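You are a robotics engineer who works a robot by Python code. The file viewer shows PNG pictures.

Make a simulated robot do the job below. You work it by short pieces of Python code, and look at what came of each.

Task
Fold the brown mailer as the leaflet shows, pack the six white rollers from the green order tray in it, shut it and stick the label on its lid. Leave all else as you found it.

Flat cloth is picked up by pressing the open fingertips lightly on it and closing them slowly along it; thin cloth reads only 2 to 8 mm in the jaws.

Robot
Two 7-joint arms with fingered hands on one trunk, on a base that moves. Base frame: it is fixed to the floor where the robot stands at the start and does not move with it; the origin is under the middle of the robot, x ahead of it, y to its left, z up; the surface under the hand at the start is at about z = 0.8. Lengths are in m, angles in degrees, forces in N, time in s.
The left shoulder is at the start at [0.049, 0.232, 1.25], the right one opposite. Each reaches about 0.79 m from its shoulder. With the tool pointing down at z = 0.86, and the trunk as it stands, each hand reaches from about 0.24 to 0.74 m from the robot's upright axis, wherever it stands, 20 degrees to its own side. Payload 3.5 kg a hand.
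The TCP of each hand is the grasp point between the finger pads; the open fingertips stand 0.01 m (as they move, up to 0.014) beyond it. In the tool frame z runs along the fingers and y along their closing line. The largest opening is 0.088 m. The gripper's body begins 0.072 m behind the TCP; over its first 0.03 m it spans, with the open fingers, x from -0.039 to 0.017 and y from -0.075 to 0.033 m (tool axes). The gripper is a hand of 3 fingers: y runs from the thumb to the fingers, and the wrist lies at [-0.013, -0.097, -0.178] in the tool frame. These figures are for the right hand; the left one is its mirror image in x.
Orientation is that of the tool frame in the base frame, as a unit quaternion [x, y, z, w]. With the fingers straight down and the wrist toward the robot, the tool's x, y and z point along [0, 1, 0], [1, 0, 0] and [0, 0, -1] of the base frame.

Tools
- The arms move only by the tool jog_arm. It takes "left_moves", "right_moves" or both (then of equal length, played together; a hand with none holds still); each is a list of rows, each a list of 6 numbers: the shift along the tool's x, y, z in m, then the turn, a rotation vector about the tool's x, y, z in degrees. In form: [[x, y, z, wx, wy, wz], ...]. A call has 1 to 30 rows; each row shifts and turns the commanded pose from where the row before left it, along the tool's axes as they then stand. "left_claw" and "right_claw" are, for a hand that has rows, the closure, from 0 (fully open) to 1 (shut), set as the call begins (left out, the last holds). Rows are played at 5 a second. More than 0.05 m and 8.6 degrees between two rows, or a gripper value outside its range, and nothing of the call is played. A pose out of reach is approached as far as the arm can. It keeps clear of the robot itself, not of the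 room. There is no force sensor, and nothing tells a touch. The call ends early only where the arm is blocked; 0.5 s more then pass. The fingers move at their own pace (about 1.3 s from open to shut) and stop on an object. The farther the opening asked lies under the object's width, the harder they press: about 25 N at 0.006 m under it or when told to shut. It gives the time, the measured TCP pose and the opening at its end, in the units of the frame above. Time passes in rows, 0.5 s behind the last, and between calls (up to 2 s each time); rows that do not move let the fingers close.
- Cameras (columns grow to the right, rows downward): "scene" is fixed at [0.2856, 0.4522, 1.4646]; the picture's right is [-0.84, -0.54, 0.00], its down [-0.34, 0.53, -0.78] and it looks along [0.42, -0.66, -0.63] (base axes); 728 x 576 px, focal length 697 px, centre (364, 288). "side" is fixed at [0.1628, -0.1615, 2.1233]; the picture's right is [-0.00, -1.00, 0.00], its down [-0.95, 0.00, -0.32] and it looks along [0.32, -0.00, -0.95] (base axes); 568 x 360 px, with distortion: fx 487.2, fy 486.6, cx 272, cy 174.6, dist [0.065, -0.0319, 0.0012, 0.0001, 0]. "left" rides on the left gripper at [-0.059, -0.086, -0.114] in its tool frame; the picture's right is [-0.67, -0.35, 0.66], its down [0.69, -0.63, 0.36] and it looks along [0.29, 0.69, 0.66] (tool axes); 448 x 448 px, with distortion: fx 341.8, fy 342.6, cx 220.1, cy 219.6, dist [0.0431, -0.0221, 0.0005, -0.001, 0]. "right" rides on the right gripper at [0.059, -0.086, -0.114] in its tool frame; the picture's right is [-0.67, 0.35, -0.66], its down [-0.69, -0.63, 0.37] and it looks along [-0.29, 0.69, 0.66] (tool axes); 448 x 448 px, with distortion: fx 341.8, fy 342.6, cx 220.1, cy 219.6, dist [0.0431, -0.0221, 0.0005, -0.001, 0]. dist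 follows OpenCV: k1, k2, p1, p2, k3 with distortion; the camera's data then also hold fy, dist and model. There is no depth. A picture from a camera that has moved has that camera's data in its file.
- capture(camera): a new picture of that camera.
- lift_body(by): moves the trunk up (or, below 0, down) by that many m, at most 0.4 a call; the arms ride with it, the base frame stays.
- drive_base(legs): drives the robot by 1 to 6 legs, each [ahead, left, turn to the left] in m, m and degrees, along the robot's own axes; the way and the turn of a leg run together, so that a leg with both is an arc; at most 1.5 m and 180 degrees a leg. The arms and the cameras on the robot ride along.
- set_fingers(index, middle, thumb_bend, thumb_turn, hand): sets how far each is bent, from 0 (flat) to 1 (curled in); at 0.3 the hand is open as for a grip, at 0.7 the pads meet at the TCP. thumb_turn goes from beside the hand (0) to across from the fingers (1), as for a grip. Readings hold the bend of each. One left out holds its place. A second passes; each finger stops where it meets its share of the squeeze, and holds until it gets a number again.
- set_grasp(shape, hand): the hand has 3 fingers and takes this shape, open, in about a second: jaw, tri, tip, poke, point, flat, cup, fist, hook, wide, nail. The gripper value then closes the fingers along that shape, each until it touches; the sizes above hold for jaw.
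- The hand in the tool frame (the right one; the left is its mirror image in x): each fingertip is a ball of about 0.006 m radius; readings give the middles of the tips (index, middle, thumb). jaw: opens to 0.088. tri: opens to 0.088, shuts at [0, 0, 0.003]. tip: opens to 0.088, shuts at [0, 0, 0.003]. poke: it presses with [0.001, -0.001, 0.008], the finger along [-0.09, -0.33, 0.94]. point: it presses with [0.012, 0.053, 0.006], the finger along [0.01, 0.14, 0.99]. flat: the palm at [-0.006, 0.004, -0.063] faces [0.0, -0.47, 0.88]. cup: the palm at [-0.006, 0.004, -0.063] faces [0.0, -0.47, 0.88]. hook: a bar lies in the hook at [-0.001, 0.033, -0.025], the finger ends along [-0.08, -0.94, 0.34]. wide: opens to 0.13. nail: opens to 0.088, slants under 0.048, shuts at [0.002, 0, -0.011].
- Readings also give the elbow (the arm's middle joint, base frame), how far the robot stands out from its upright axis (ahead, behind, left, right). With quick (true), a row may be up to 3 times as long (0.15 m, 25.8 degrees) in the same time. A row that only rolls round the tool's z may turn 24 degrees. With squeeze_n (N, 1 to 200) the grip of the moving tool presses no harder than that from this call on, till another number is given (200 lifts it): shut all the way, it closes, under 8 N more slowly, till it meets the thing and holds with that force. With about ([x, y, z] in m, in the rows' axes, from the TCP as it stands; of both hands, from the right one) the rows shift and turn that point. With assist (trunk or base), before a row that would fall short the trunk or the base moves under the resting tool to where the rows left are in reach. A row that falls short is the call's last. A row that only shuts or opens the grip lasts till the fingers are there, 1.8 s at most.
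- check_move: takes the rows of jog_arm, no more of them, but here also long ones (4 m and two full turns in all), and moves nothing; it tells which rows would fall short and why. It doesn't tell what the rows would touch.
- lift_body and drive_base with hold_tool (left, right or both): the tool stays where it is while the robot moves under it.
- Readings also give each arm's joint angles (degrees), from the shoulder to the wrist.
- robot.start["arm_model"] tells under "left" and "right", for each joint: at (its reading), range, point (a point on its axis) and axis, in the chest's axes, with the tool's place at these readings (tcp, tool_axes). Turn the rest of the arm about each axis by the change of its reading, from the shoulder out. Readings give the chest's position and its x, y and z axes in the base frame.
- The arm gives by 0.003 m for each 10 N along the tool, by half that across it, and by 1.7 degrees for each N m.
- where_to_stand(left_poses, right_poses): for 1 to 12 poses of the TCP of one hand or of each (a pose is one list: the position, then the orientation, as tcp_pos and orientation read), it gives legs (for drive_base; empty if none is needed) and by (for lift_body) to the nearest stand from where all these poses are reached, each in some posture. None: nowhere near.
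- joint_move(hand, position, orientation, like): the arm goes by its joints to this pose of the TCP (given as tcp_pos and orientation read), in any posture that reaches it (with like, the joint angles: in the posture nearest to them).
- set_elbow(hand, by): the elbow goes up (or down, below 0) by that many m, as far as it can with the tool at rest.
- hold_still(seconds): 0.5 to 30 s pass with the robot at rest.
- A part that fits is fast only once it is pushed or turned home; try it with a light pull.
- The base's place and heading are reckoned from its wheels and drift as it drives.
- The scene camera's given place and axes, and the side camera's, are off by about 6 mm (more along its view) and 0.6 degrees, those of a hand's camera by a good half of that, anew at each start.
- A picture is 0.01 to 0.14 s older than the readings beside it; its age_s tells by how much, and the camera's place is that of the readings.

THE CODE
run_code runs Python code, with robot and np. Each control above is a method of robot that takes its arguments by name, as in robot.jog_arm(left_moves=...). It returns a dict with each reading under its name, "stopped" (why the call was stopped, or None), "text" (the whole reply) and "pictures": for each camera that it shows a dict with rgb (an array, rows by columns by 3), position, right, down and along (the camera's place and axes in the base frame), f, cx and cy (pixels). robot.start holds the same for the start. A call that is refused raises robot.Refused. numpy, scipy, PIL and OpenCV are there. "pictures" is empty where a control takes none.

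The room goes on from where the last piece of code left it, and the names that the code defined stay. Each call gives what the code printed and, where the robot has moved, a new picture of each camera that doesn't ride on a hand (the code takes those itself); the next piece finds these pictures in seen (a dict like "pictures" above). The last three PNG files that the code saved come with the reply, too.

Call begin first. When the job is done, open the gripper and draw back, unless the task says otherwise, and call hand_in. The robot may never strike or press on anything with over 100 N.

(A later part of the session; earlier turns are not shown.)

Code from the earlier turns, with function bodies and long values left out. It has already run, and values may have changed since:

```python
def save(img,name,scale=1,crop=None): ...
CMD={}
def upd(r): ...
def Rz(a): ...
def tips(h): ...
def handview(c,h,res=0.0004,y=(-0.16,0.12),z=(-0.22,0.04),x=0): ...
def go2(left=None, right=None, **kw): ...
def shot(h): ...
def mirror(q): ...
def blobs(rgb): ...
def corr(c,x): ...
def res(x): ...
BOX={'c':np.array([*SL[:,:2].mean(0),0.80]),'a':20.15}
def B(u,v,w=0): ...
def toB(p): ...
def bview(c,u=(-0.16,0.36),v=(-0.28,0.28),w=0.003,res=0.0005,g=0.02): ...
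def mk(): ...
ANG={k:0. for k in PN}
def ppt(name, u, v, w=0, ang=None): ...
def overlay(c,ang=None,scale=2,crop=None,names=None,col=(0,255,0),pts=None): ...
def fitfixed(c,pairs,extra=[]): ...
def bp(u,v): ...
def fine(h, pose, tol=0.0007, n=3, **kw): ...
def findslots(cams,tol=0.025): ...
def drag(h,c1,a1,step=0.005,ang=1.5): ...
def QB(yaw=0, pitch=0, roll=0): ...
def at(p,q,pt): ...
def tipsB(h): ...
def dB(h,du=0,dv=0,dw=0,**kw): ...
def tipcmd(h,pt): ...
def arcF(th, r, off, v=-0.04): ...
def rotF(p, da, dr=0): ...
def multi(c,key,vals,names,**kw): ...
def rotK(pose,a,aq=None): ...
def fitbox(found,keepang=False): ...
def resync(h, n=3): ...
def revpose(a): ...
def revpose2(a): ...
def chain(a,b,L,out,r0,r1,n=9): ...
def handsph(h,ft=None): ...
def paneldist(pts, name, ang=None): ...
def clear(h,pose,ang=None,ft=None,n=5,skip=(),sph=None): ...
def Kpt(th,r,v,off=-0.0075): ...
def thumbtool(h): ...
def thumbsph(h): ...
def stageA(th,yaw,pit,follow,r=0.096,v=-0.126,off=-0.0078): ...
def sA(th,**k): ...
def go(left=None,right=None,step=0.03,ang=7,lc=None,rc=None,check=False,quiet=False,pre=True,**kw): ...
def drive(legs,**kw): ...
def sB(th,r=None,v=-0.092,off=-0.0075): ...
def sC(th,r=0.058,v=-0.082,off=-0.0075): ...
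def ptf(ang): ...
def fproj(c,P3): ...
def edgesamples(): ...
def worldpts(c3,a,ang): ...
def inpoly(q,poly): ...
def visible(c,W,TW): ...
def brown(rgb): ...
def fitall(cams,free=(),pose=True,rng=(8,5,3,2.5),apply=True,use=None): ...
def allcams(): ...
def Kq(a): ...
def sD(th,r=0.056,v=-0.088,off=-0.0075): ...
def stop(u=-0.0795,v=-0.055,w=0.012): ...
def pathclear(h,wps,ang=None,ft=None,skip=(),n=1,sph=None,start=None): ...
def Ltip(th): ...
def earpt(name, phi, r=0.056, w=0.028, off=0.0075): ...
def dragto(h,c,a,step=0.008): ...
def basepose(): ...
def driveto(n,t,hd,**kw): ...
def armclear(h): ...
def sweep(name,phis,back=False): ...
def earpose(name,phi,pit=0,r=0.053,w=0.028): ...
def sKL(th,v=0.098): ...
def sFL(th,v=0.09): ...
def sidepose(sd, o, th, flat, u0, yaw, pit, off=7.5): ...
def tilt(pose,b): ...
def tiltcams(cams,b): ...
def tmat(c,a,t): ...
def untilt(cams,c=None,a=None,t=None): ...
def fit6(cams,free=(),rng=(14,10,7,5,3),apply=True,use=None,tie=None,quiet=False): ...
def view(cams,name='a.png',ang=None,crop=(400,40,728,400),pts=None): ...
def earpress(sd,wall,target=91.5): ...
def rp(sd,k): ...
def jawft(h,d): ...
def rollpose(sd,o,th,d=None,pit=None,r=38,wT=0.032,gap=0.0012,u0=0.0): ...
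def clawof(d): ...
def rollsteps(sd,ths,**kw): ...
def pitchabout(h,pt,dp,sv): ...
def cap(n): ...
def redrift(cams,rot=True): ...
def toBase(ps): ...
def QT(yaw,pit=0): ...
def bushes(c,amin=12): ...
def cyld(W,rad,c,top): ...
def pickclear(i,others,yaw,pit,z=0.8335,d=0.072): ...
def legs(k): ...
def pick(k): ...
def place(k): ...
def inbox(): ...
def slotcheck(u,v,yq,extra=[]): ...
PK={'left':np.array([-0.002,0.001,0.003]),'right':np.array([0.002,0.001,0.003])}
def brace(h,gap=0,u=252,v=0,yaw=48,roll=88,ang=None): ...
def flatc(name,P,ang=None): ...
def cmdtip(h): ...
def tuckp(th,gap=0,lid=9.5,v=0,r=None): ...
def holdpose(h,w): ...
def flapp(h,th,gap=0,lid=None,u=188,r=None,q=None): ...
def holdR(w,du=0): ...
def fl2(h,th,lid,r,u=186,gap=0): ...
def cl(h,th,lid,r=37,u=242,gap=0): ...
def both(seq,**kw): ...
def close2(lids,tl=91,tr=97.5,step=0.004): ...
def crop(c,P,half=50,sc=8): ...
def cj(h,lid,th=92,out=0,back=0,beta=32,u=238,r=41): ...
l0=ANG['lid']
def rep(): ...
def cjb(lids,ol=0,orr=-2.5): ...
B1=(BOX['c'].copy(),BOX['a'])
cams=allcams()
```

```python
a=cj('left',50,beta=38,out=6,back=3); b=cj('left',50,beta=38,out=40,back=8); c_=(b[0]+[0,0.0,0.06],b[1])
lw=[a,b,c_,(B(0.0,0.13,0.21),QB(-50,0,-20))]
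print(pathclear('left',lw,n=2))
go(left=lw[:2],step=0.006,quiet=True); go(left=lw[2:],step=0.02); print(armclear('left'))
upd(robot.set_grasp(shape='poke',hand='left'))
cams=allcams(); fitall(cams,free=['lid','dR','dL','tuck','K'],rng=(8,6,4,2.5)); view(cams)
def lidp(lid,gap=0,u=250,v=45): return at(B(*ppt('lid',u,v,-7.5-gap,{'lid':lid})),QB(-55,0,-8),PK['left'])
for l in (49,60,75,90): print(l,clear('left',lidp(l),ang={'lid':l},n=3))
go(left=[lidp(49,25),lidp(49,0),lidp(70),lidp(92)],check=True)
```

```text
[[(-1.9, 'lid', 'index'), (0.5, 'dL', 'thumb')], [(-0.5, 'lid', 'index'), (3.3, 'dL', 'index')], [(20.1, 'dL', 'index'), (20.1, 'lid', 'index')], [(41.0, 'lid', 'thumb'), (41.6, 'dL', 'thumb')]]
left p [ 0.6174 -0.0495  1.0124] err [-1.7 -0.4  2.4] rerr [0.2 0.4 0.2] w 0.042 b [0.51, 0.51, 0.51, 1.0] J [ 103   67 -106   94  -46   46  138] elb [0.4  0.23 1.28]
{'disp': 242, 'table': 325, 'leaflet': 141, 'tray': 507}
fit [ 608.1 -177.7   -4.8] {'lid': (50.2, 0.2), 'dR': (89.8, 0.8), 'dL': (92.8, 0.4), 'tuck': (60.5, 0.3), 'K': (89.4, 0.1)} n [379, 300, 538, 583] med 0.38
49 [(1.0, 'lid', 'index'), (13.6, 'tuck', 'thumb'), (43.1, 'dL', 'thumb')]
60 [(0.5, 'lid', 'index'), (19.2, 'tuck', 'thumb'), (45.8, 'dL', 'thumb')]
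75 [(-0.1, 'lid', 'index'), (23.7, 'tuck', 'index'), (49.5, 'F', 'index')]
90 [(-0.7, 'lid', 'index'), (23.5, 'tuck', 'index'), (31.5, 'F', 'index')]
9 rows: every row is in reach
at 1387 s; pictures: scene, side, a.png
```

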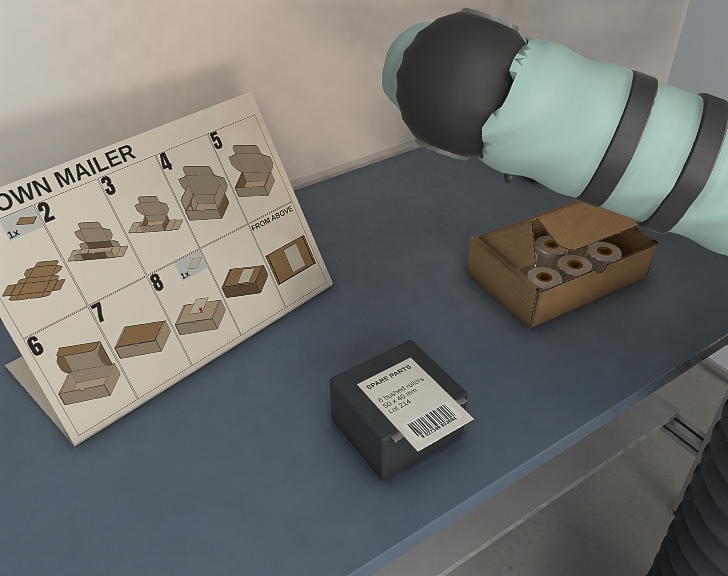

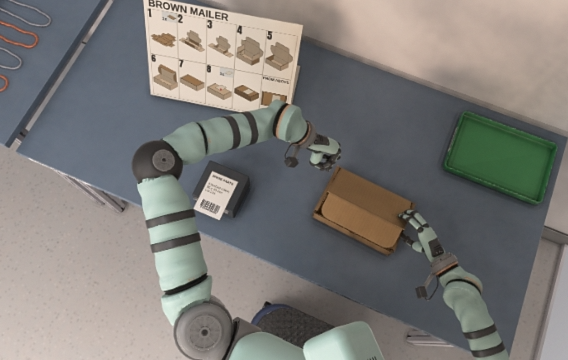

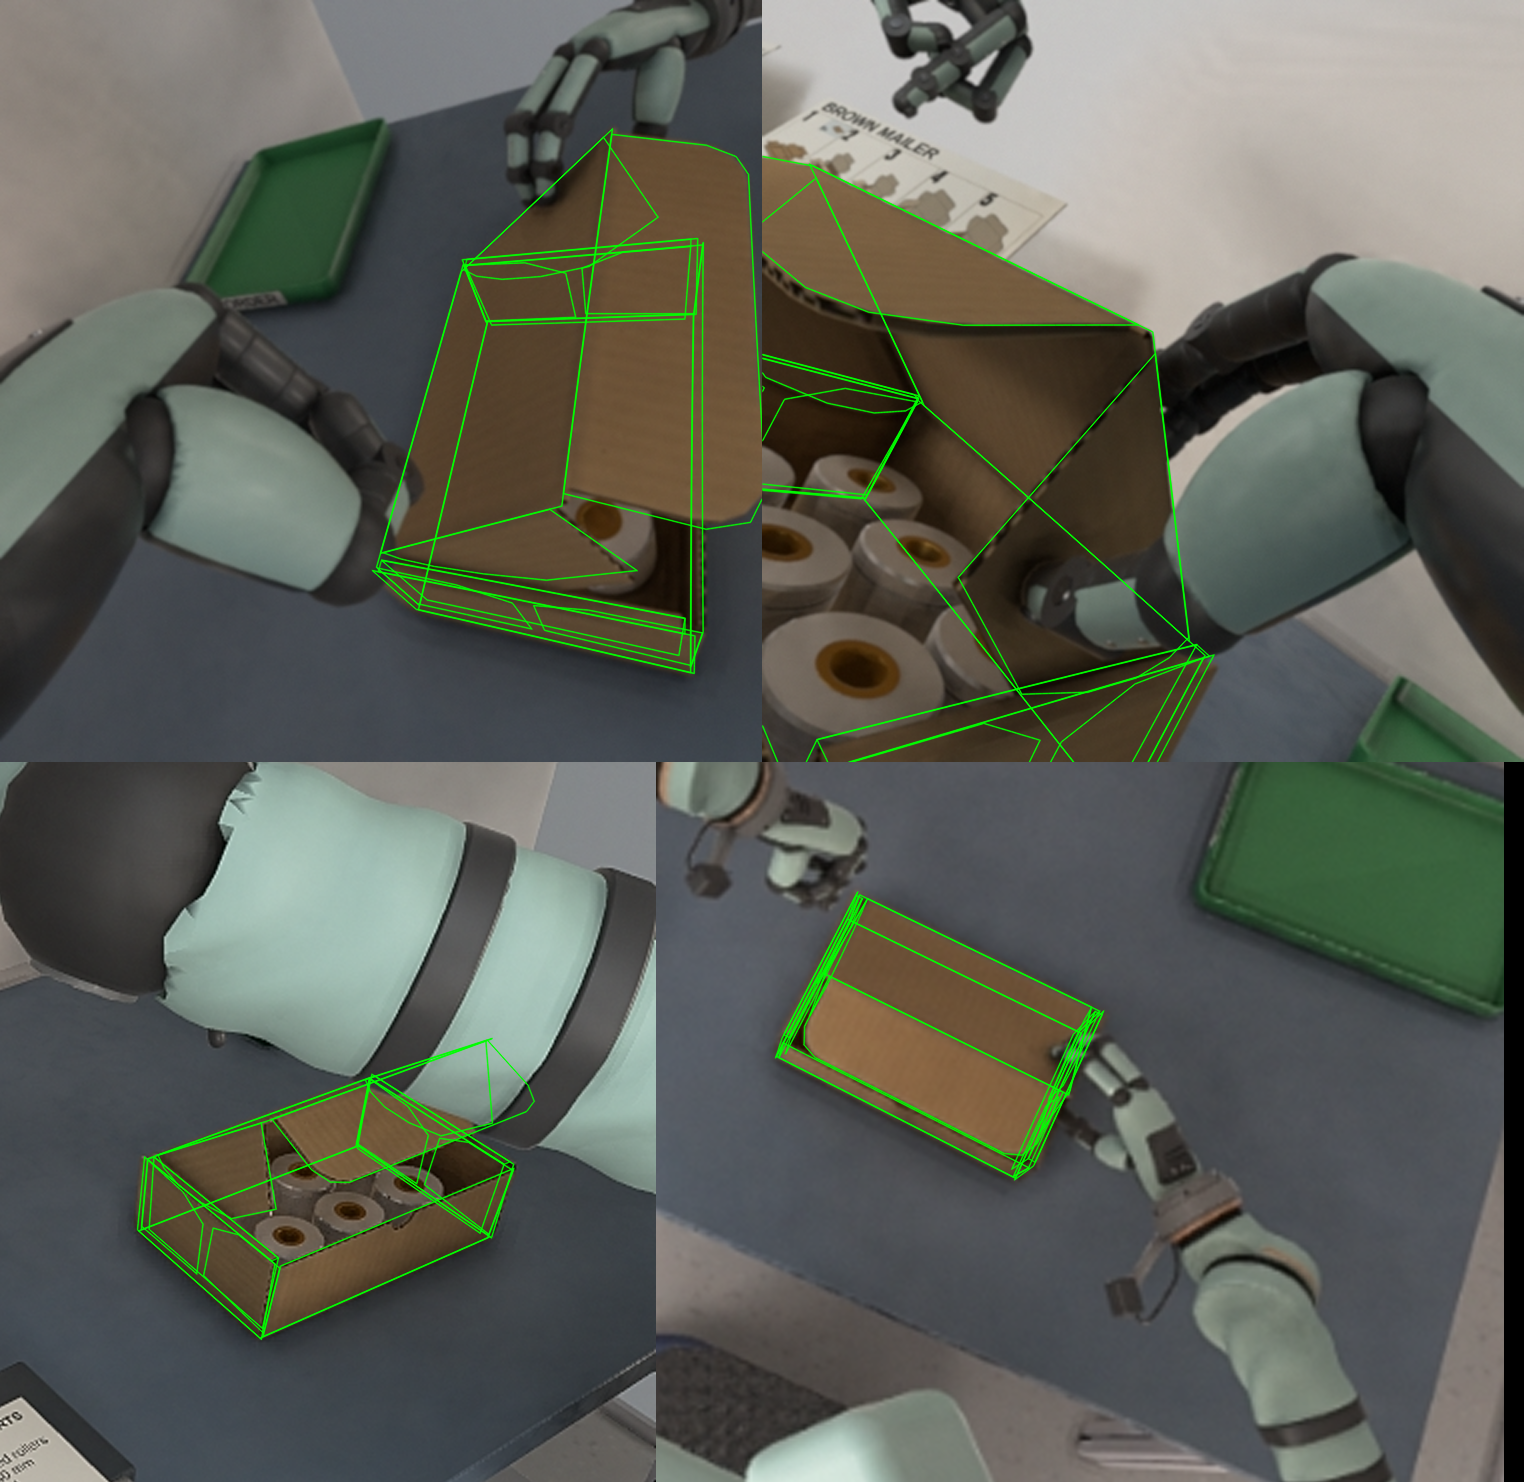

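```python
lw=[(lidp(49,20)[0]+[0,0.03,0.05],lidp(49)[1]),lidp(49,14)]; print(pathclear('left',lw,n=2))
go(left=lw,step=0.015,quiet=True); resync('left')
go(left=[lidp(49,0),lidp(52),lidp(55)],step=0.003)
rw=[cj('right',50,beta=38,out=6,back=1),cj('right',50,beta=38,out=45,back=6),(B(-0.12,-0.17,0.15),QB(30,25,35))]
go(right=rw[:2],step=0.006,quiet=True); ANG['lid']=54; print(pathclear('right',rw[2:],n=2)); go(right=rw[2:],step=0.02)
upd(robot.set_grasp(shape='poke',hand='right'))
cams=allcams(); fitall(cams,free=['lid','dR','dL','tuck','K','F'],rng=(8,6,4,2.5)); view(cams); print(flatc('lid',tips('left')[0]))
def tk(lid,th,gap=0,r=40,v=-4): return at(B(*ppt('tuck',278+r,v,-7.5-gap,{'lid':lid,'tuck':th})),QB(28,38,22),PK['right'])
for l,t in ((55,60),(55,103),(62,103),(68,103),(72,100)):
    a={'lid':l,'tuck':t}; print(l,t,clear('right',tk(l,t),ang=a,n=3),'tip',np.round(ppt('tuck',340,0,-1.3,a)*1000,1),'F top',np.round(ppt('F',-139,0,1.3)*1000,1))
go(right=[tk(55,60,20),tk(55,103),tk(70,103)],check=True)
```

```text
[[(55.1, 'lid', 'index'), (55.7, 'dL', 'index')], [(17.2, 'lid', 'index'), (29.8, 'tuck', 'thumb')]]
left p [ 0.5997 -0.1289  0.9438] err [0.7 0.6 1.8] rerr [-0.   0.2 -0.1] w 0.0 b [0.71, 0.93, 1.0, 1.0] J [ 108   52 -117  101  -59   20  160] elb [0.44 0.16 1.28]
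[[(23.6, 'dR', 'index'), (23.6, 'lid', 'index')]]
right p [ 0.4748 -0.3363  0.9517] err [0.4 0.9 1.7] rerr [ 0.1 -0.1 -0.1] w 0.0414 b [0.51, 0.51, 0.53, 1.0] J [  5  66 -21 135  75 -26  27] elb [ 0.18 -0.7   1.04]
fit [ 607.7 -178.4   -4.6] {'lid': (54.7, 0.2), 'dR': (97.6, 1.0), 'dL': (93.9, 1.1), 'tuck': (61.4, 0.3), 'K': (88.7, 0.2), 'F': (85.8, 0.2)} n [269, 411, 633, 515] med 0.36
[249.6  45.9  -7. ]
55 60 [(0.6, 'tuck', 'index'), (27.5, 'lid', 'middle'), (67.1, 'F', 'index')] tip [-97.1   0.  127.2] F top [-75.2   0.   68.9]
55 103 [(-1.5, 'tuck', 'index'), (1.6, 'lid', 'middle'), (45.1, 'F', 'index')] tip [-65.5   0.   94.5] F top [-75.2   0.   68.9]
62 103 [(-3.6, 'tuck', 'middle'), (-2.5, 'lid', 'middle'), (27.5, 'F', 'index')] tip [-67.7   0.   77.4] F top [-75.2   0.   68.9]
68 103 [(-7.2, 'tuck', 'middle'), (-3.5, 'lid', 'middle'), (12.8, 'F', 'index')] tip [-67.9   0.   62.6] F top [-75.2   0.   68.9]
72 100 [(-7.8, 'tuck', 'middle'), (-3.6, 'lid', 'middle'), (3.2, 'F', 'index')] tip [-70.4   0.   53.3] F top [-75.2   0.   68.9]
10 rows: every row is in reach
at 1399 s; pictures: scene, side, a.png
```

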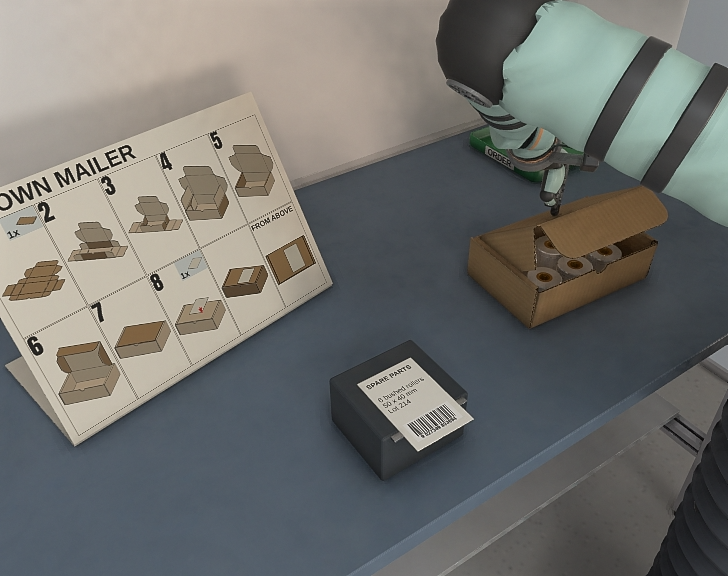

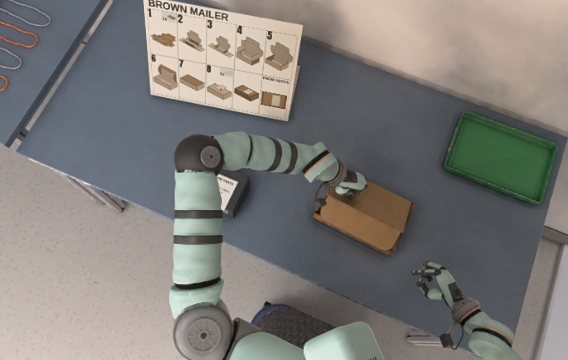

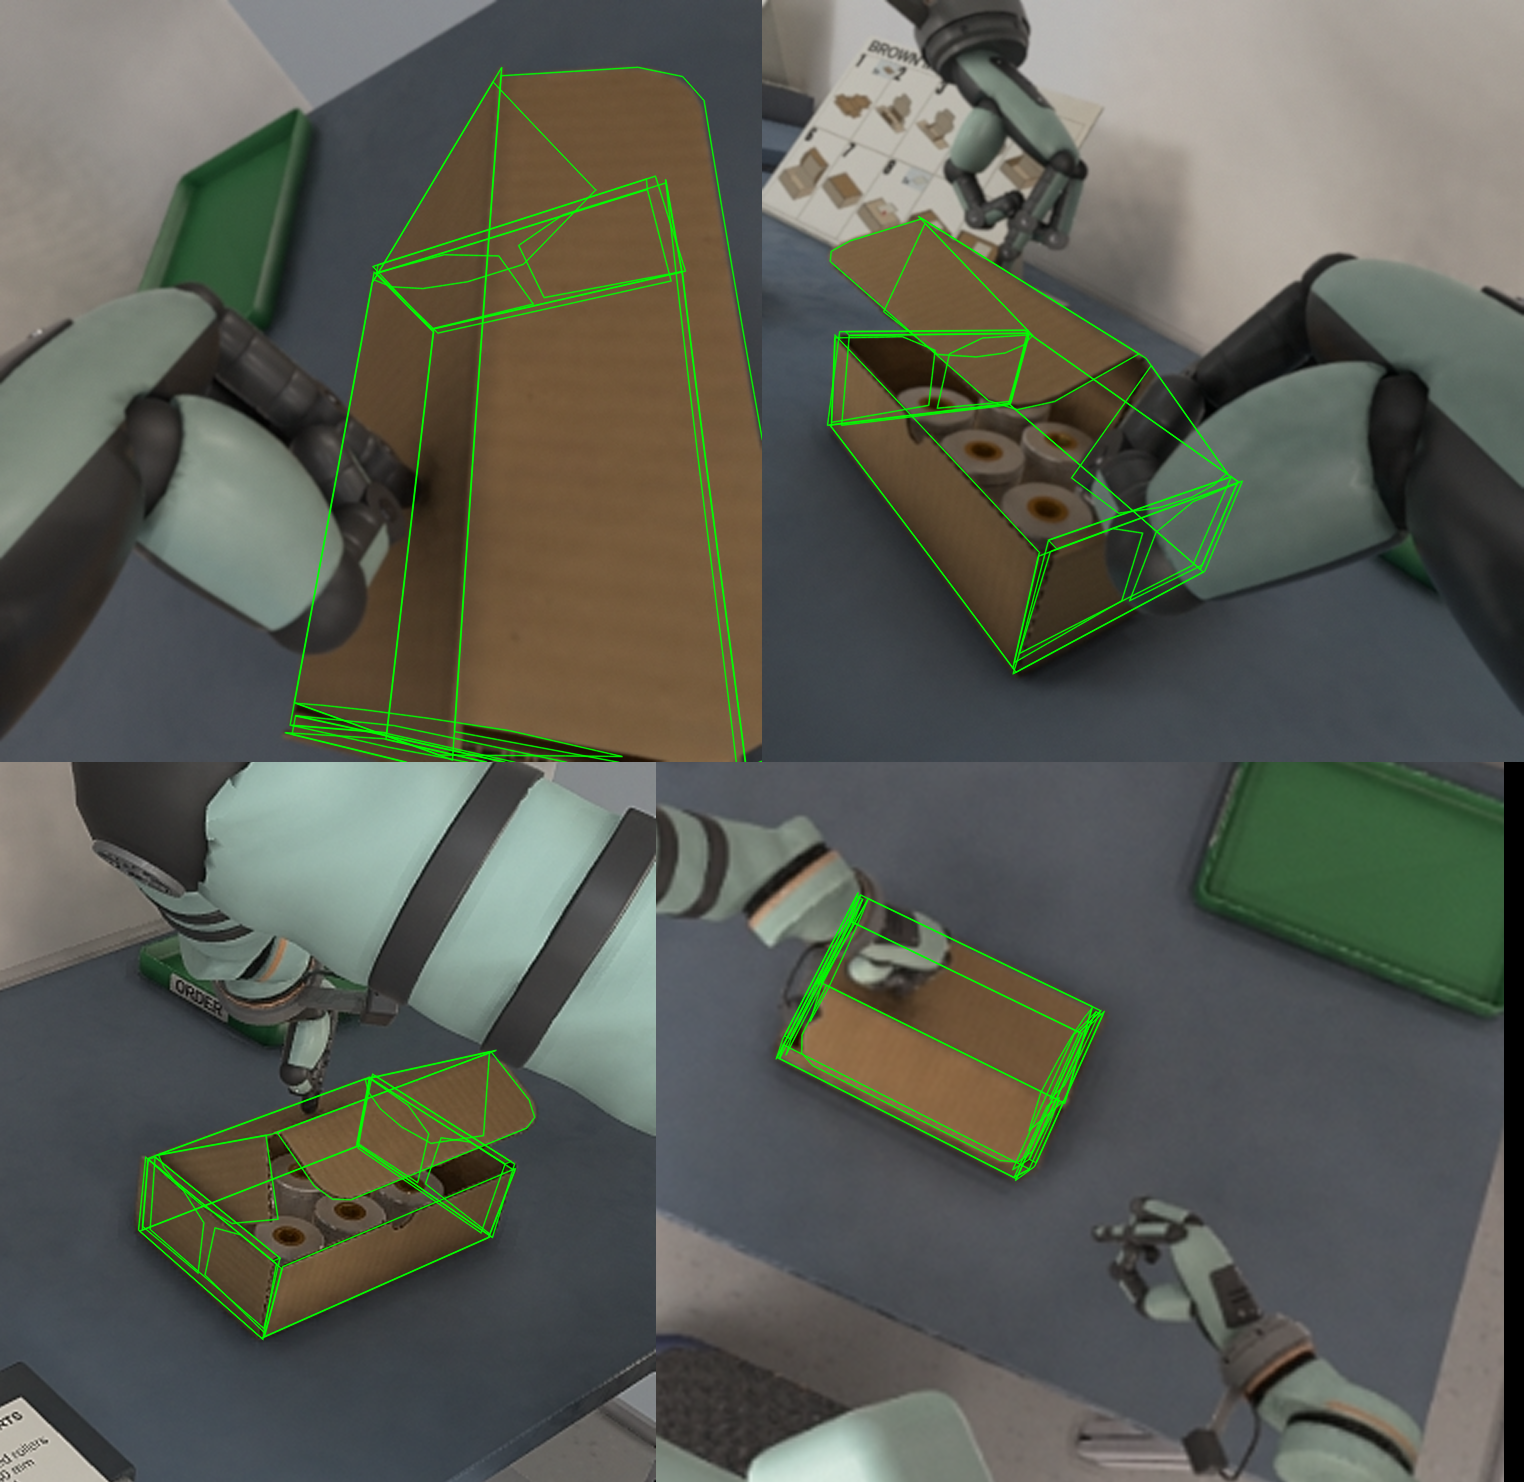

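```python
def tk(lid,th,gap=0,r=40,v=-4): return at(B(*ppt('tuck',278+r,v,-7.5-gap,{'lid':lid,'tuck':th})),QB(22,57,22),PK['right'])
for l,t in ((55,60),(55,101),(62,101),(68,101),(71,99)):
    a={'lid':l,'tuck':t}; print(l,t,clear('right',tk(l,t),ang=a,n=4))
rw=[(tk(55,60,25)[0]+[-0.02,-0.03,0.0],tk(55,60)[1]),tk(55,60,10,r=44)]; print(pathclear('right',rw,n=2))
if go(right=rw+[tk(55,101),tk(70,101)],check=True):
    go(right=rw,step=0.015,quiet=True); resync('right')
    go(right=[tk(55,t,r=r) for t,r in ((61,44),(70,43),(80,42),(90,41),(101,40))],step=0.003); print(armclear('right'))
    ANG['tuck']=98; cams=allcams(); fitall(cams,free=['lid','tuck','K'],rng=(8,6,4,2.5)); view(cams); print(flatc('lid',tips('left')[0]),flatc('tuck',tips('right')[0]))
    print('tip',np.round(ppt('tuck',340,0,-1.3)*1000,1))
```

```text
55 60 [(1.6, 'tuck', 'index'), (30.9, 'lid', 'index'), (67.9, 'F', 'index'), (81.5, 'dR', 'middle')]
55 101 [(-0.6, 'tuck', 'index'), (14.9, 'lid', 'middle'), (46.2, 'F', 'index'), (62.0, 'dR', 'palm')]
62 101 [(-1.0, 'tuck', 'index'), (10.3, 'lid', 'middle'), (28.4, 'F', 'index'), (57.0, 'table', 'wrist')]
68 101 [(-1.3, 'tuck', 'index'), (6.0, 'lid', 'middle'), (13.3, 'F', 'index'), (42.1, 'table', 'wrist')]
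71 99 [(-1.3, 'tuck', 'index'), (5.3, 'lid', 'middle'), (5.9, 'F', 'index'), (35.0, 'table', 'wrist')]
[[(30.2, 'tuck', 'index'), (63.8, 'lid', 'index')], [(12.0, 'tuck', 'index'), (38.4, 'lid', 'index')]]
12 rows: every row is in reach
right p [ 0.5424 -0.179   0.9198] err [-0.3  1.7  1.6] rerr [ 0.2 -0.1 -0.2] w 0.0002 b [0.71, 0.93, 1.0, 1.0] J [  0  10 -32 116  10 -11  12] elb [ 0.15 -0.47  0.88]
{'disp': 392, 'table': 73, 'leaflet': 510, 'tray': 384}
fit [ 608.8 -178.    -4.5] {'lid': (54.0, 0.2), 'tuck': (98.6, 0.3), 'K': (89.8, 0.2)} n [376, 200, 599, 513] med 0.47
[250.9  48.   -5.8] [319.7  -4.3  -8.4]
tip [-71.    0.   96.4]
at 1407 s; pictures: scene, side, a.png
```

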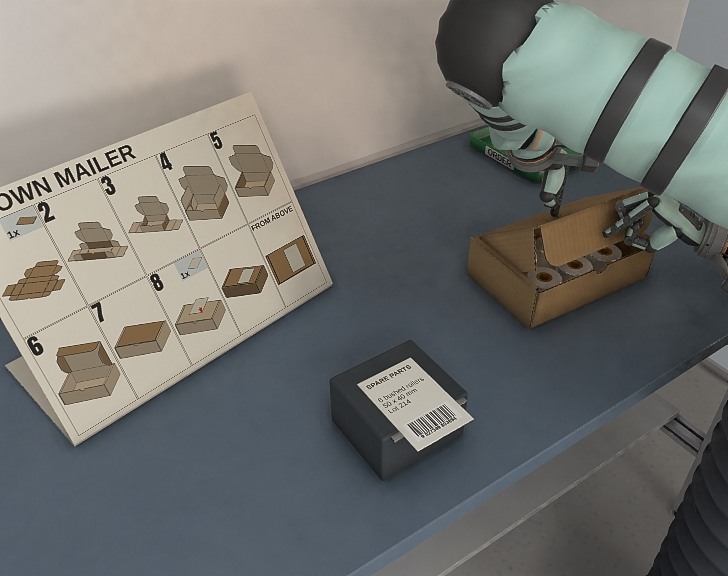

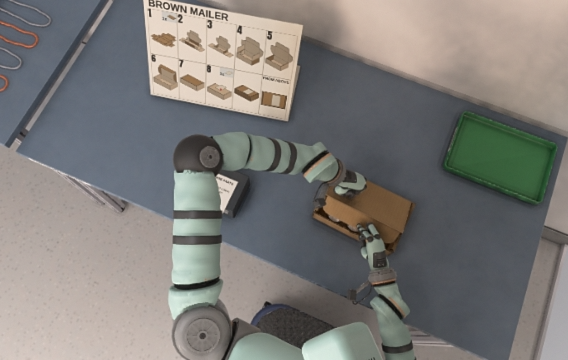

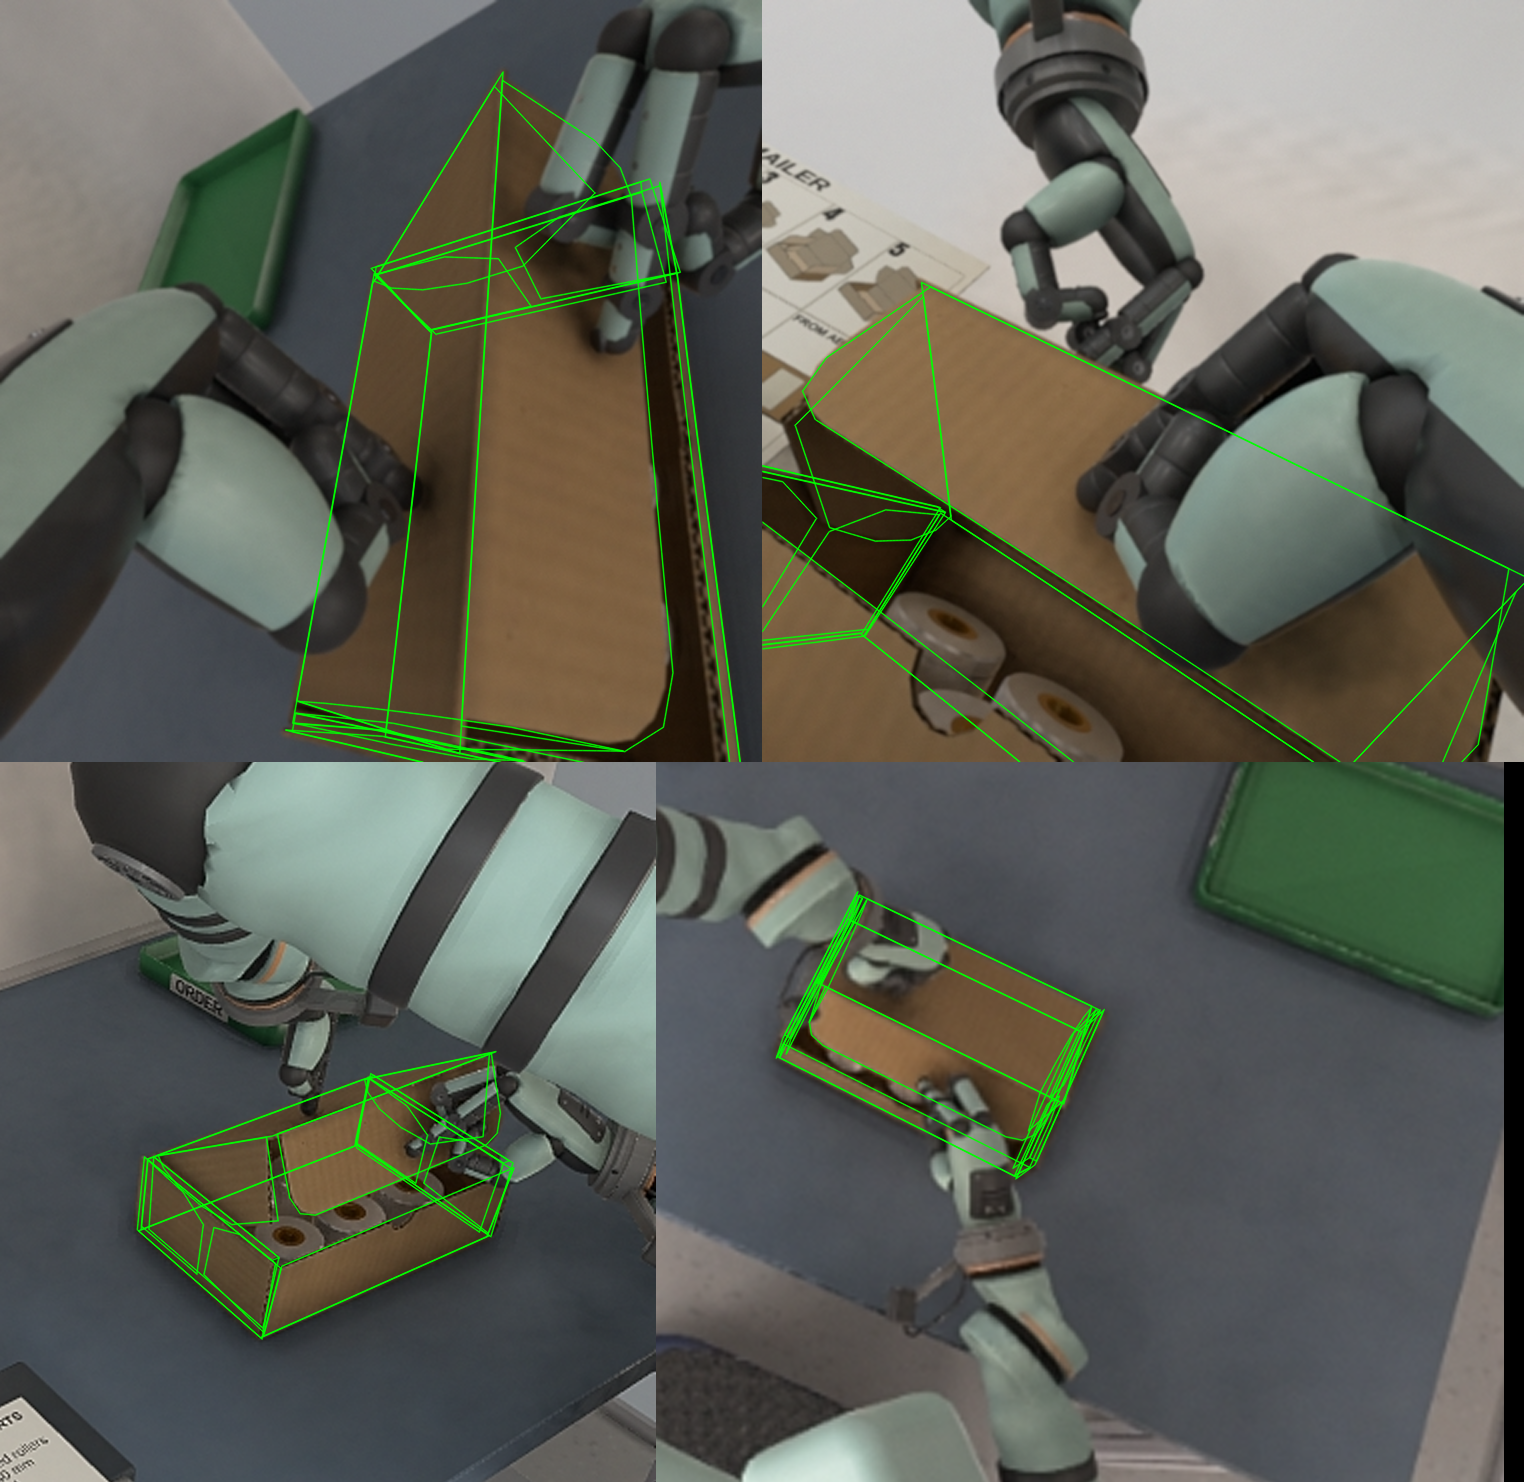

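```python
go(left=[lidp(l) for l in (55,58,61,63.5)],right=[tk(l,104.5,r=40) for l in (54,57,60,62.5)],step=0.003); print(armclear('right'))
ANG.update(tuck=102,lid=62.5); cams=allcams(); fitall(cams,free=['lid','tuck','K','F'],rng=(6,4,2.5)); view(cams); print(flatc('lid',tips('left')[0]),flatc('tuck',tips('right')[0]))
print('tip',np.round(ppt('tuck',340,0,-1.3)*1000,1),np.round(ppt('F',-139,0,1.3)*1000,1)); save(np.hstack([cams[0]['rgb'],cams[1]['rgb']]),'b.png',1.8)
```

```text
left p [ 0.5895 -0.1284  0.9289] err [0.5 0.8 1.1] rerr [ 0.3 -0.2  0.2] w 0.0 b [0.71, 0.93, 1.0, 1.0] J [ 110   50 -122  103  -55   14  161] elb [0.44 0.15 1.29]
right p [ 0.5391 -0.1804  0.898 ] err [ 0.3 -0.2  1.8] rerr [ 0.3 -0.2 -0.4] w 0.0002 b [0.71, 0.93, 1.0, 1.0] J [ -1  10 -33 112   9  -5  11] elb [ 0.14 -0.47  0.88]
{'disp': 392, 'table': 53, 'leaflet': 513, 'tray': 385}
fit [ 608.6 -178.4   -4.6] {'lid': (62.5, 0.2), 'tuck': (104.6, 0.3), 'K': (89.7, 0.2), 'F': (85.9, 0.2)} n [370, 126, 577, 537] med 0.42
[251.7  47.8  -6.9] [315.4  -4.8  -7.8]
tip [-67.4   0.   73.2] [-75.    0.   68.9]
at 1411 s; pictures: scene, side, a.png, b.png
```

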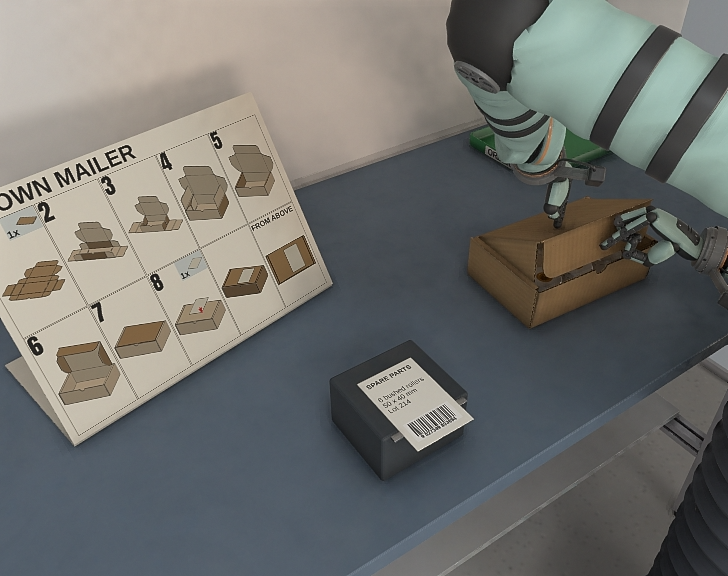

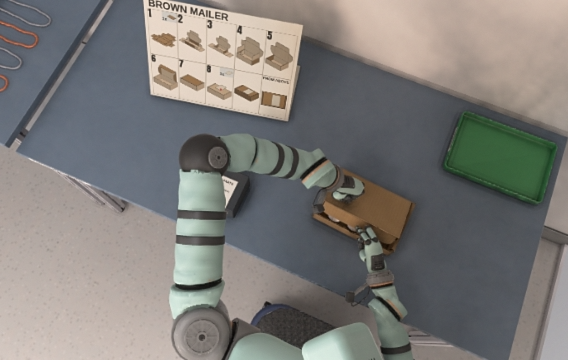

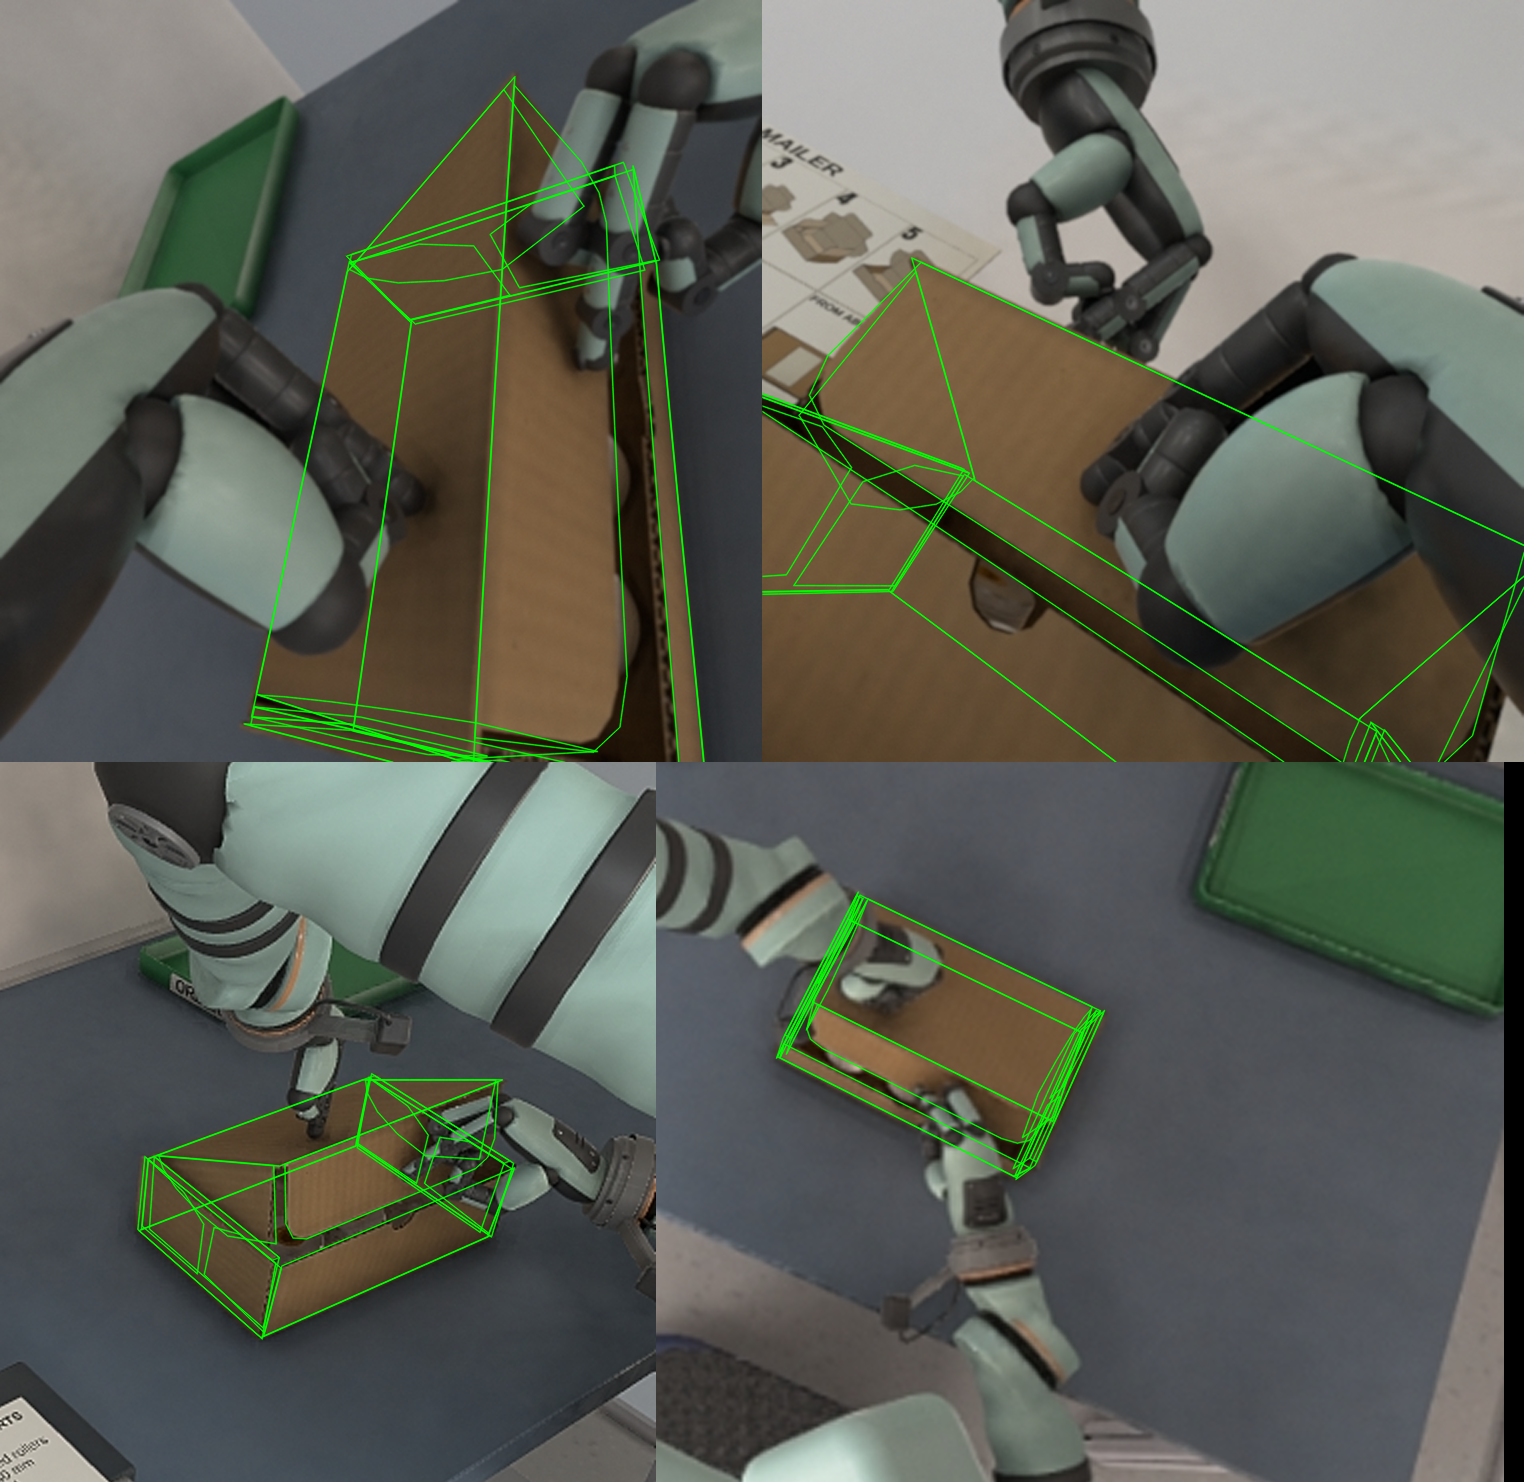

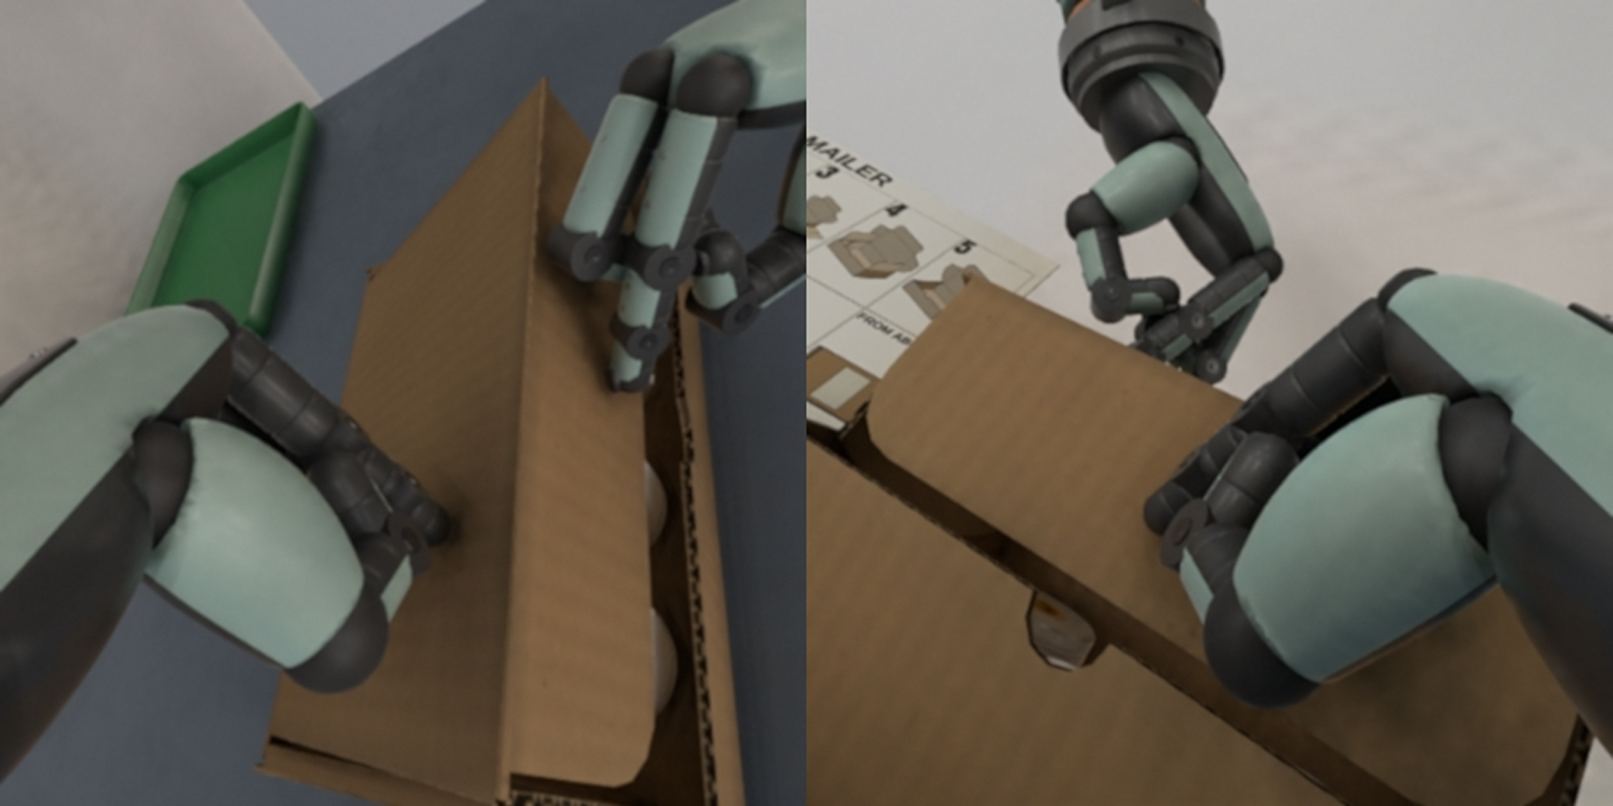

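```python
go(left=[lidp(l) for l in (65.5,67.5,70)],right=[tk(l,t,r=40) for l,t in ((64.5,104),(66.5,103.5),(69,102.5))],step=0.003); print(armclear('right'))
p,q=CMD['right']; d=Rz(BOX['a'])
go(right=[(p+d.apply([-0.012,0,0.004]),q),(p+d.apply([-0.03,0,0.015]),q)],step=0.004,quiet=True)
go(right=(B(-0.14,-0.11,0.14),QB(38,35,22)),step=0.02)
ANG.update(tuck=97,lid=69); cams=allcams(); fitall(cams,free=['lid','tuck','K','F'],rng=(6,4,2.5)); view(cams); print(flatc('lid',tips('left')[0]))
print('tip',np.round(ppt('tuck',340,0,-1.3)*1000,1),np.round(ppt('F',-139,0,1.3)*1000,1)); save(np.hstack([cams[0]['rgb'],cams[1]['rgb']]),'b.png',1.8)
```

```text
left p [ 0.5841 -0.1285  0.9178] err [0.9 0.5 1.2] rerr [ 0.3 -0.2  0.3] w 0.0 b [0.71, 0.93, 1.0, 1.0] J [ 111   48 -125  104  -50   10  159] elb [0.45 0.15 1.29]
right p [ 0.5345 -0.1787  0.8809] err [-0.6  1.5  0.1] rerr [ 0.3 -0.2 -0.3] w 0.0002 b [0.73, 0.93, 1.0, 1.0] J [ -1  10 -33 110   6  -2  11] elb [ 0.14 -0.47  0.88]
{'disp': 390, 'table': 37, 'leaflet': 515, 'tray': 388}
right p [ 0.4604 -0.2756  0.9398] err [ 0.2  1.2 -0.2] rerr [ 0.4 -0.1 -0.2] w 0.0002 b [0.71, 0.93, 1.0, 1.0] J [  3  49 -28 139  45 -33  32] elb [ 0.17 -0.65  0.97]
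fit [ 609.  -178.7   -4.5] {'lid': (69.2, 0.2), 'tuck': (97.6, 0.2), 'K': (89.8, 0.1), 'F': (85.8, 0.2)} n [421, 254, 535, 558] med 0.43
[252.1  46.3  -8.2]
tip [-74.6   0.   58.2] [-75.2   0.   68.9]
at 1418 s; pictures: scene, side, a.png, b.png
```

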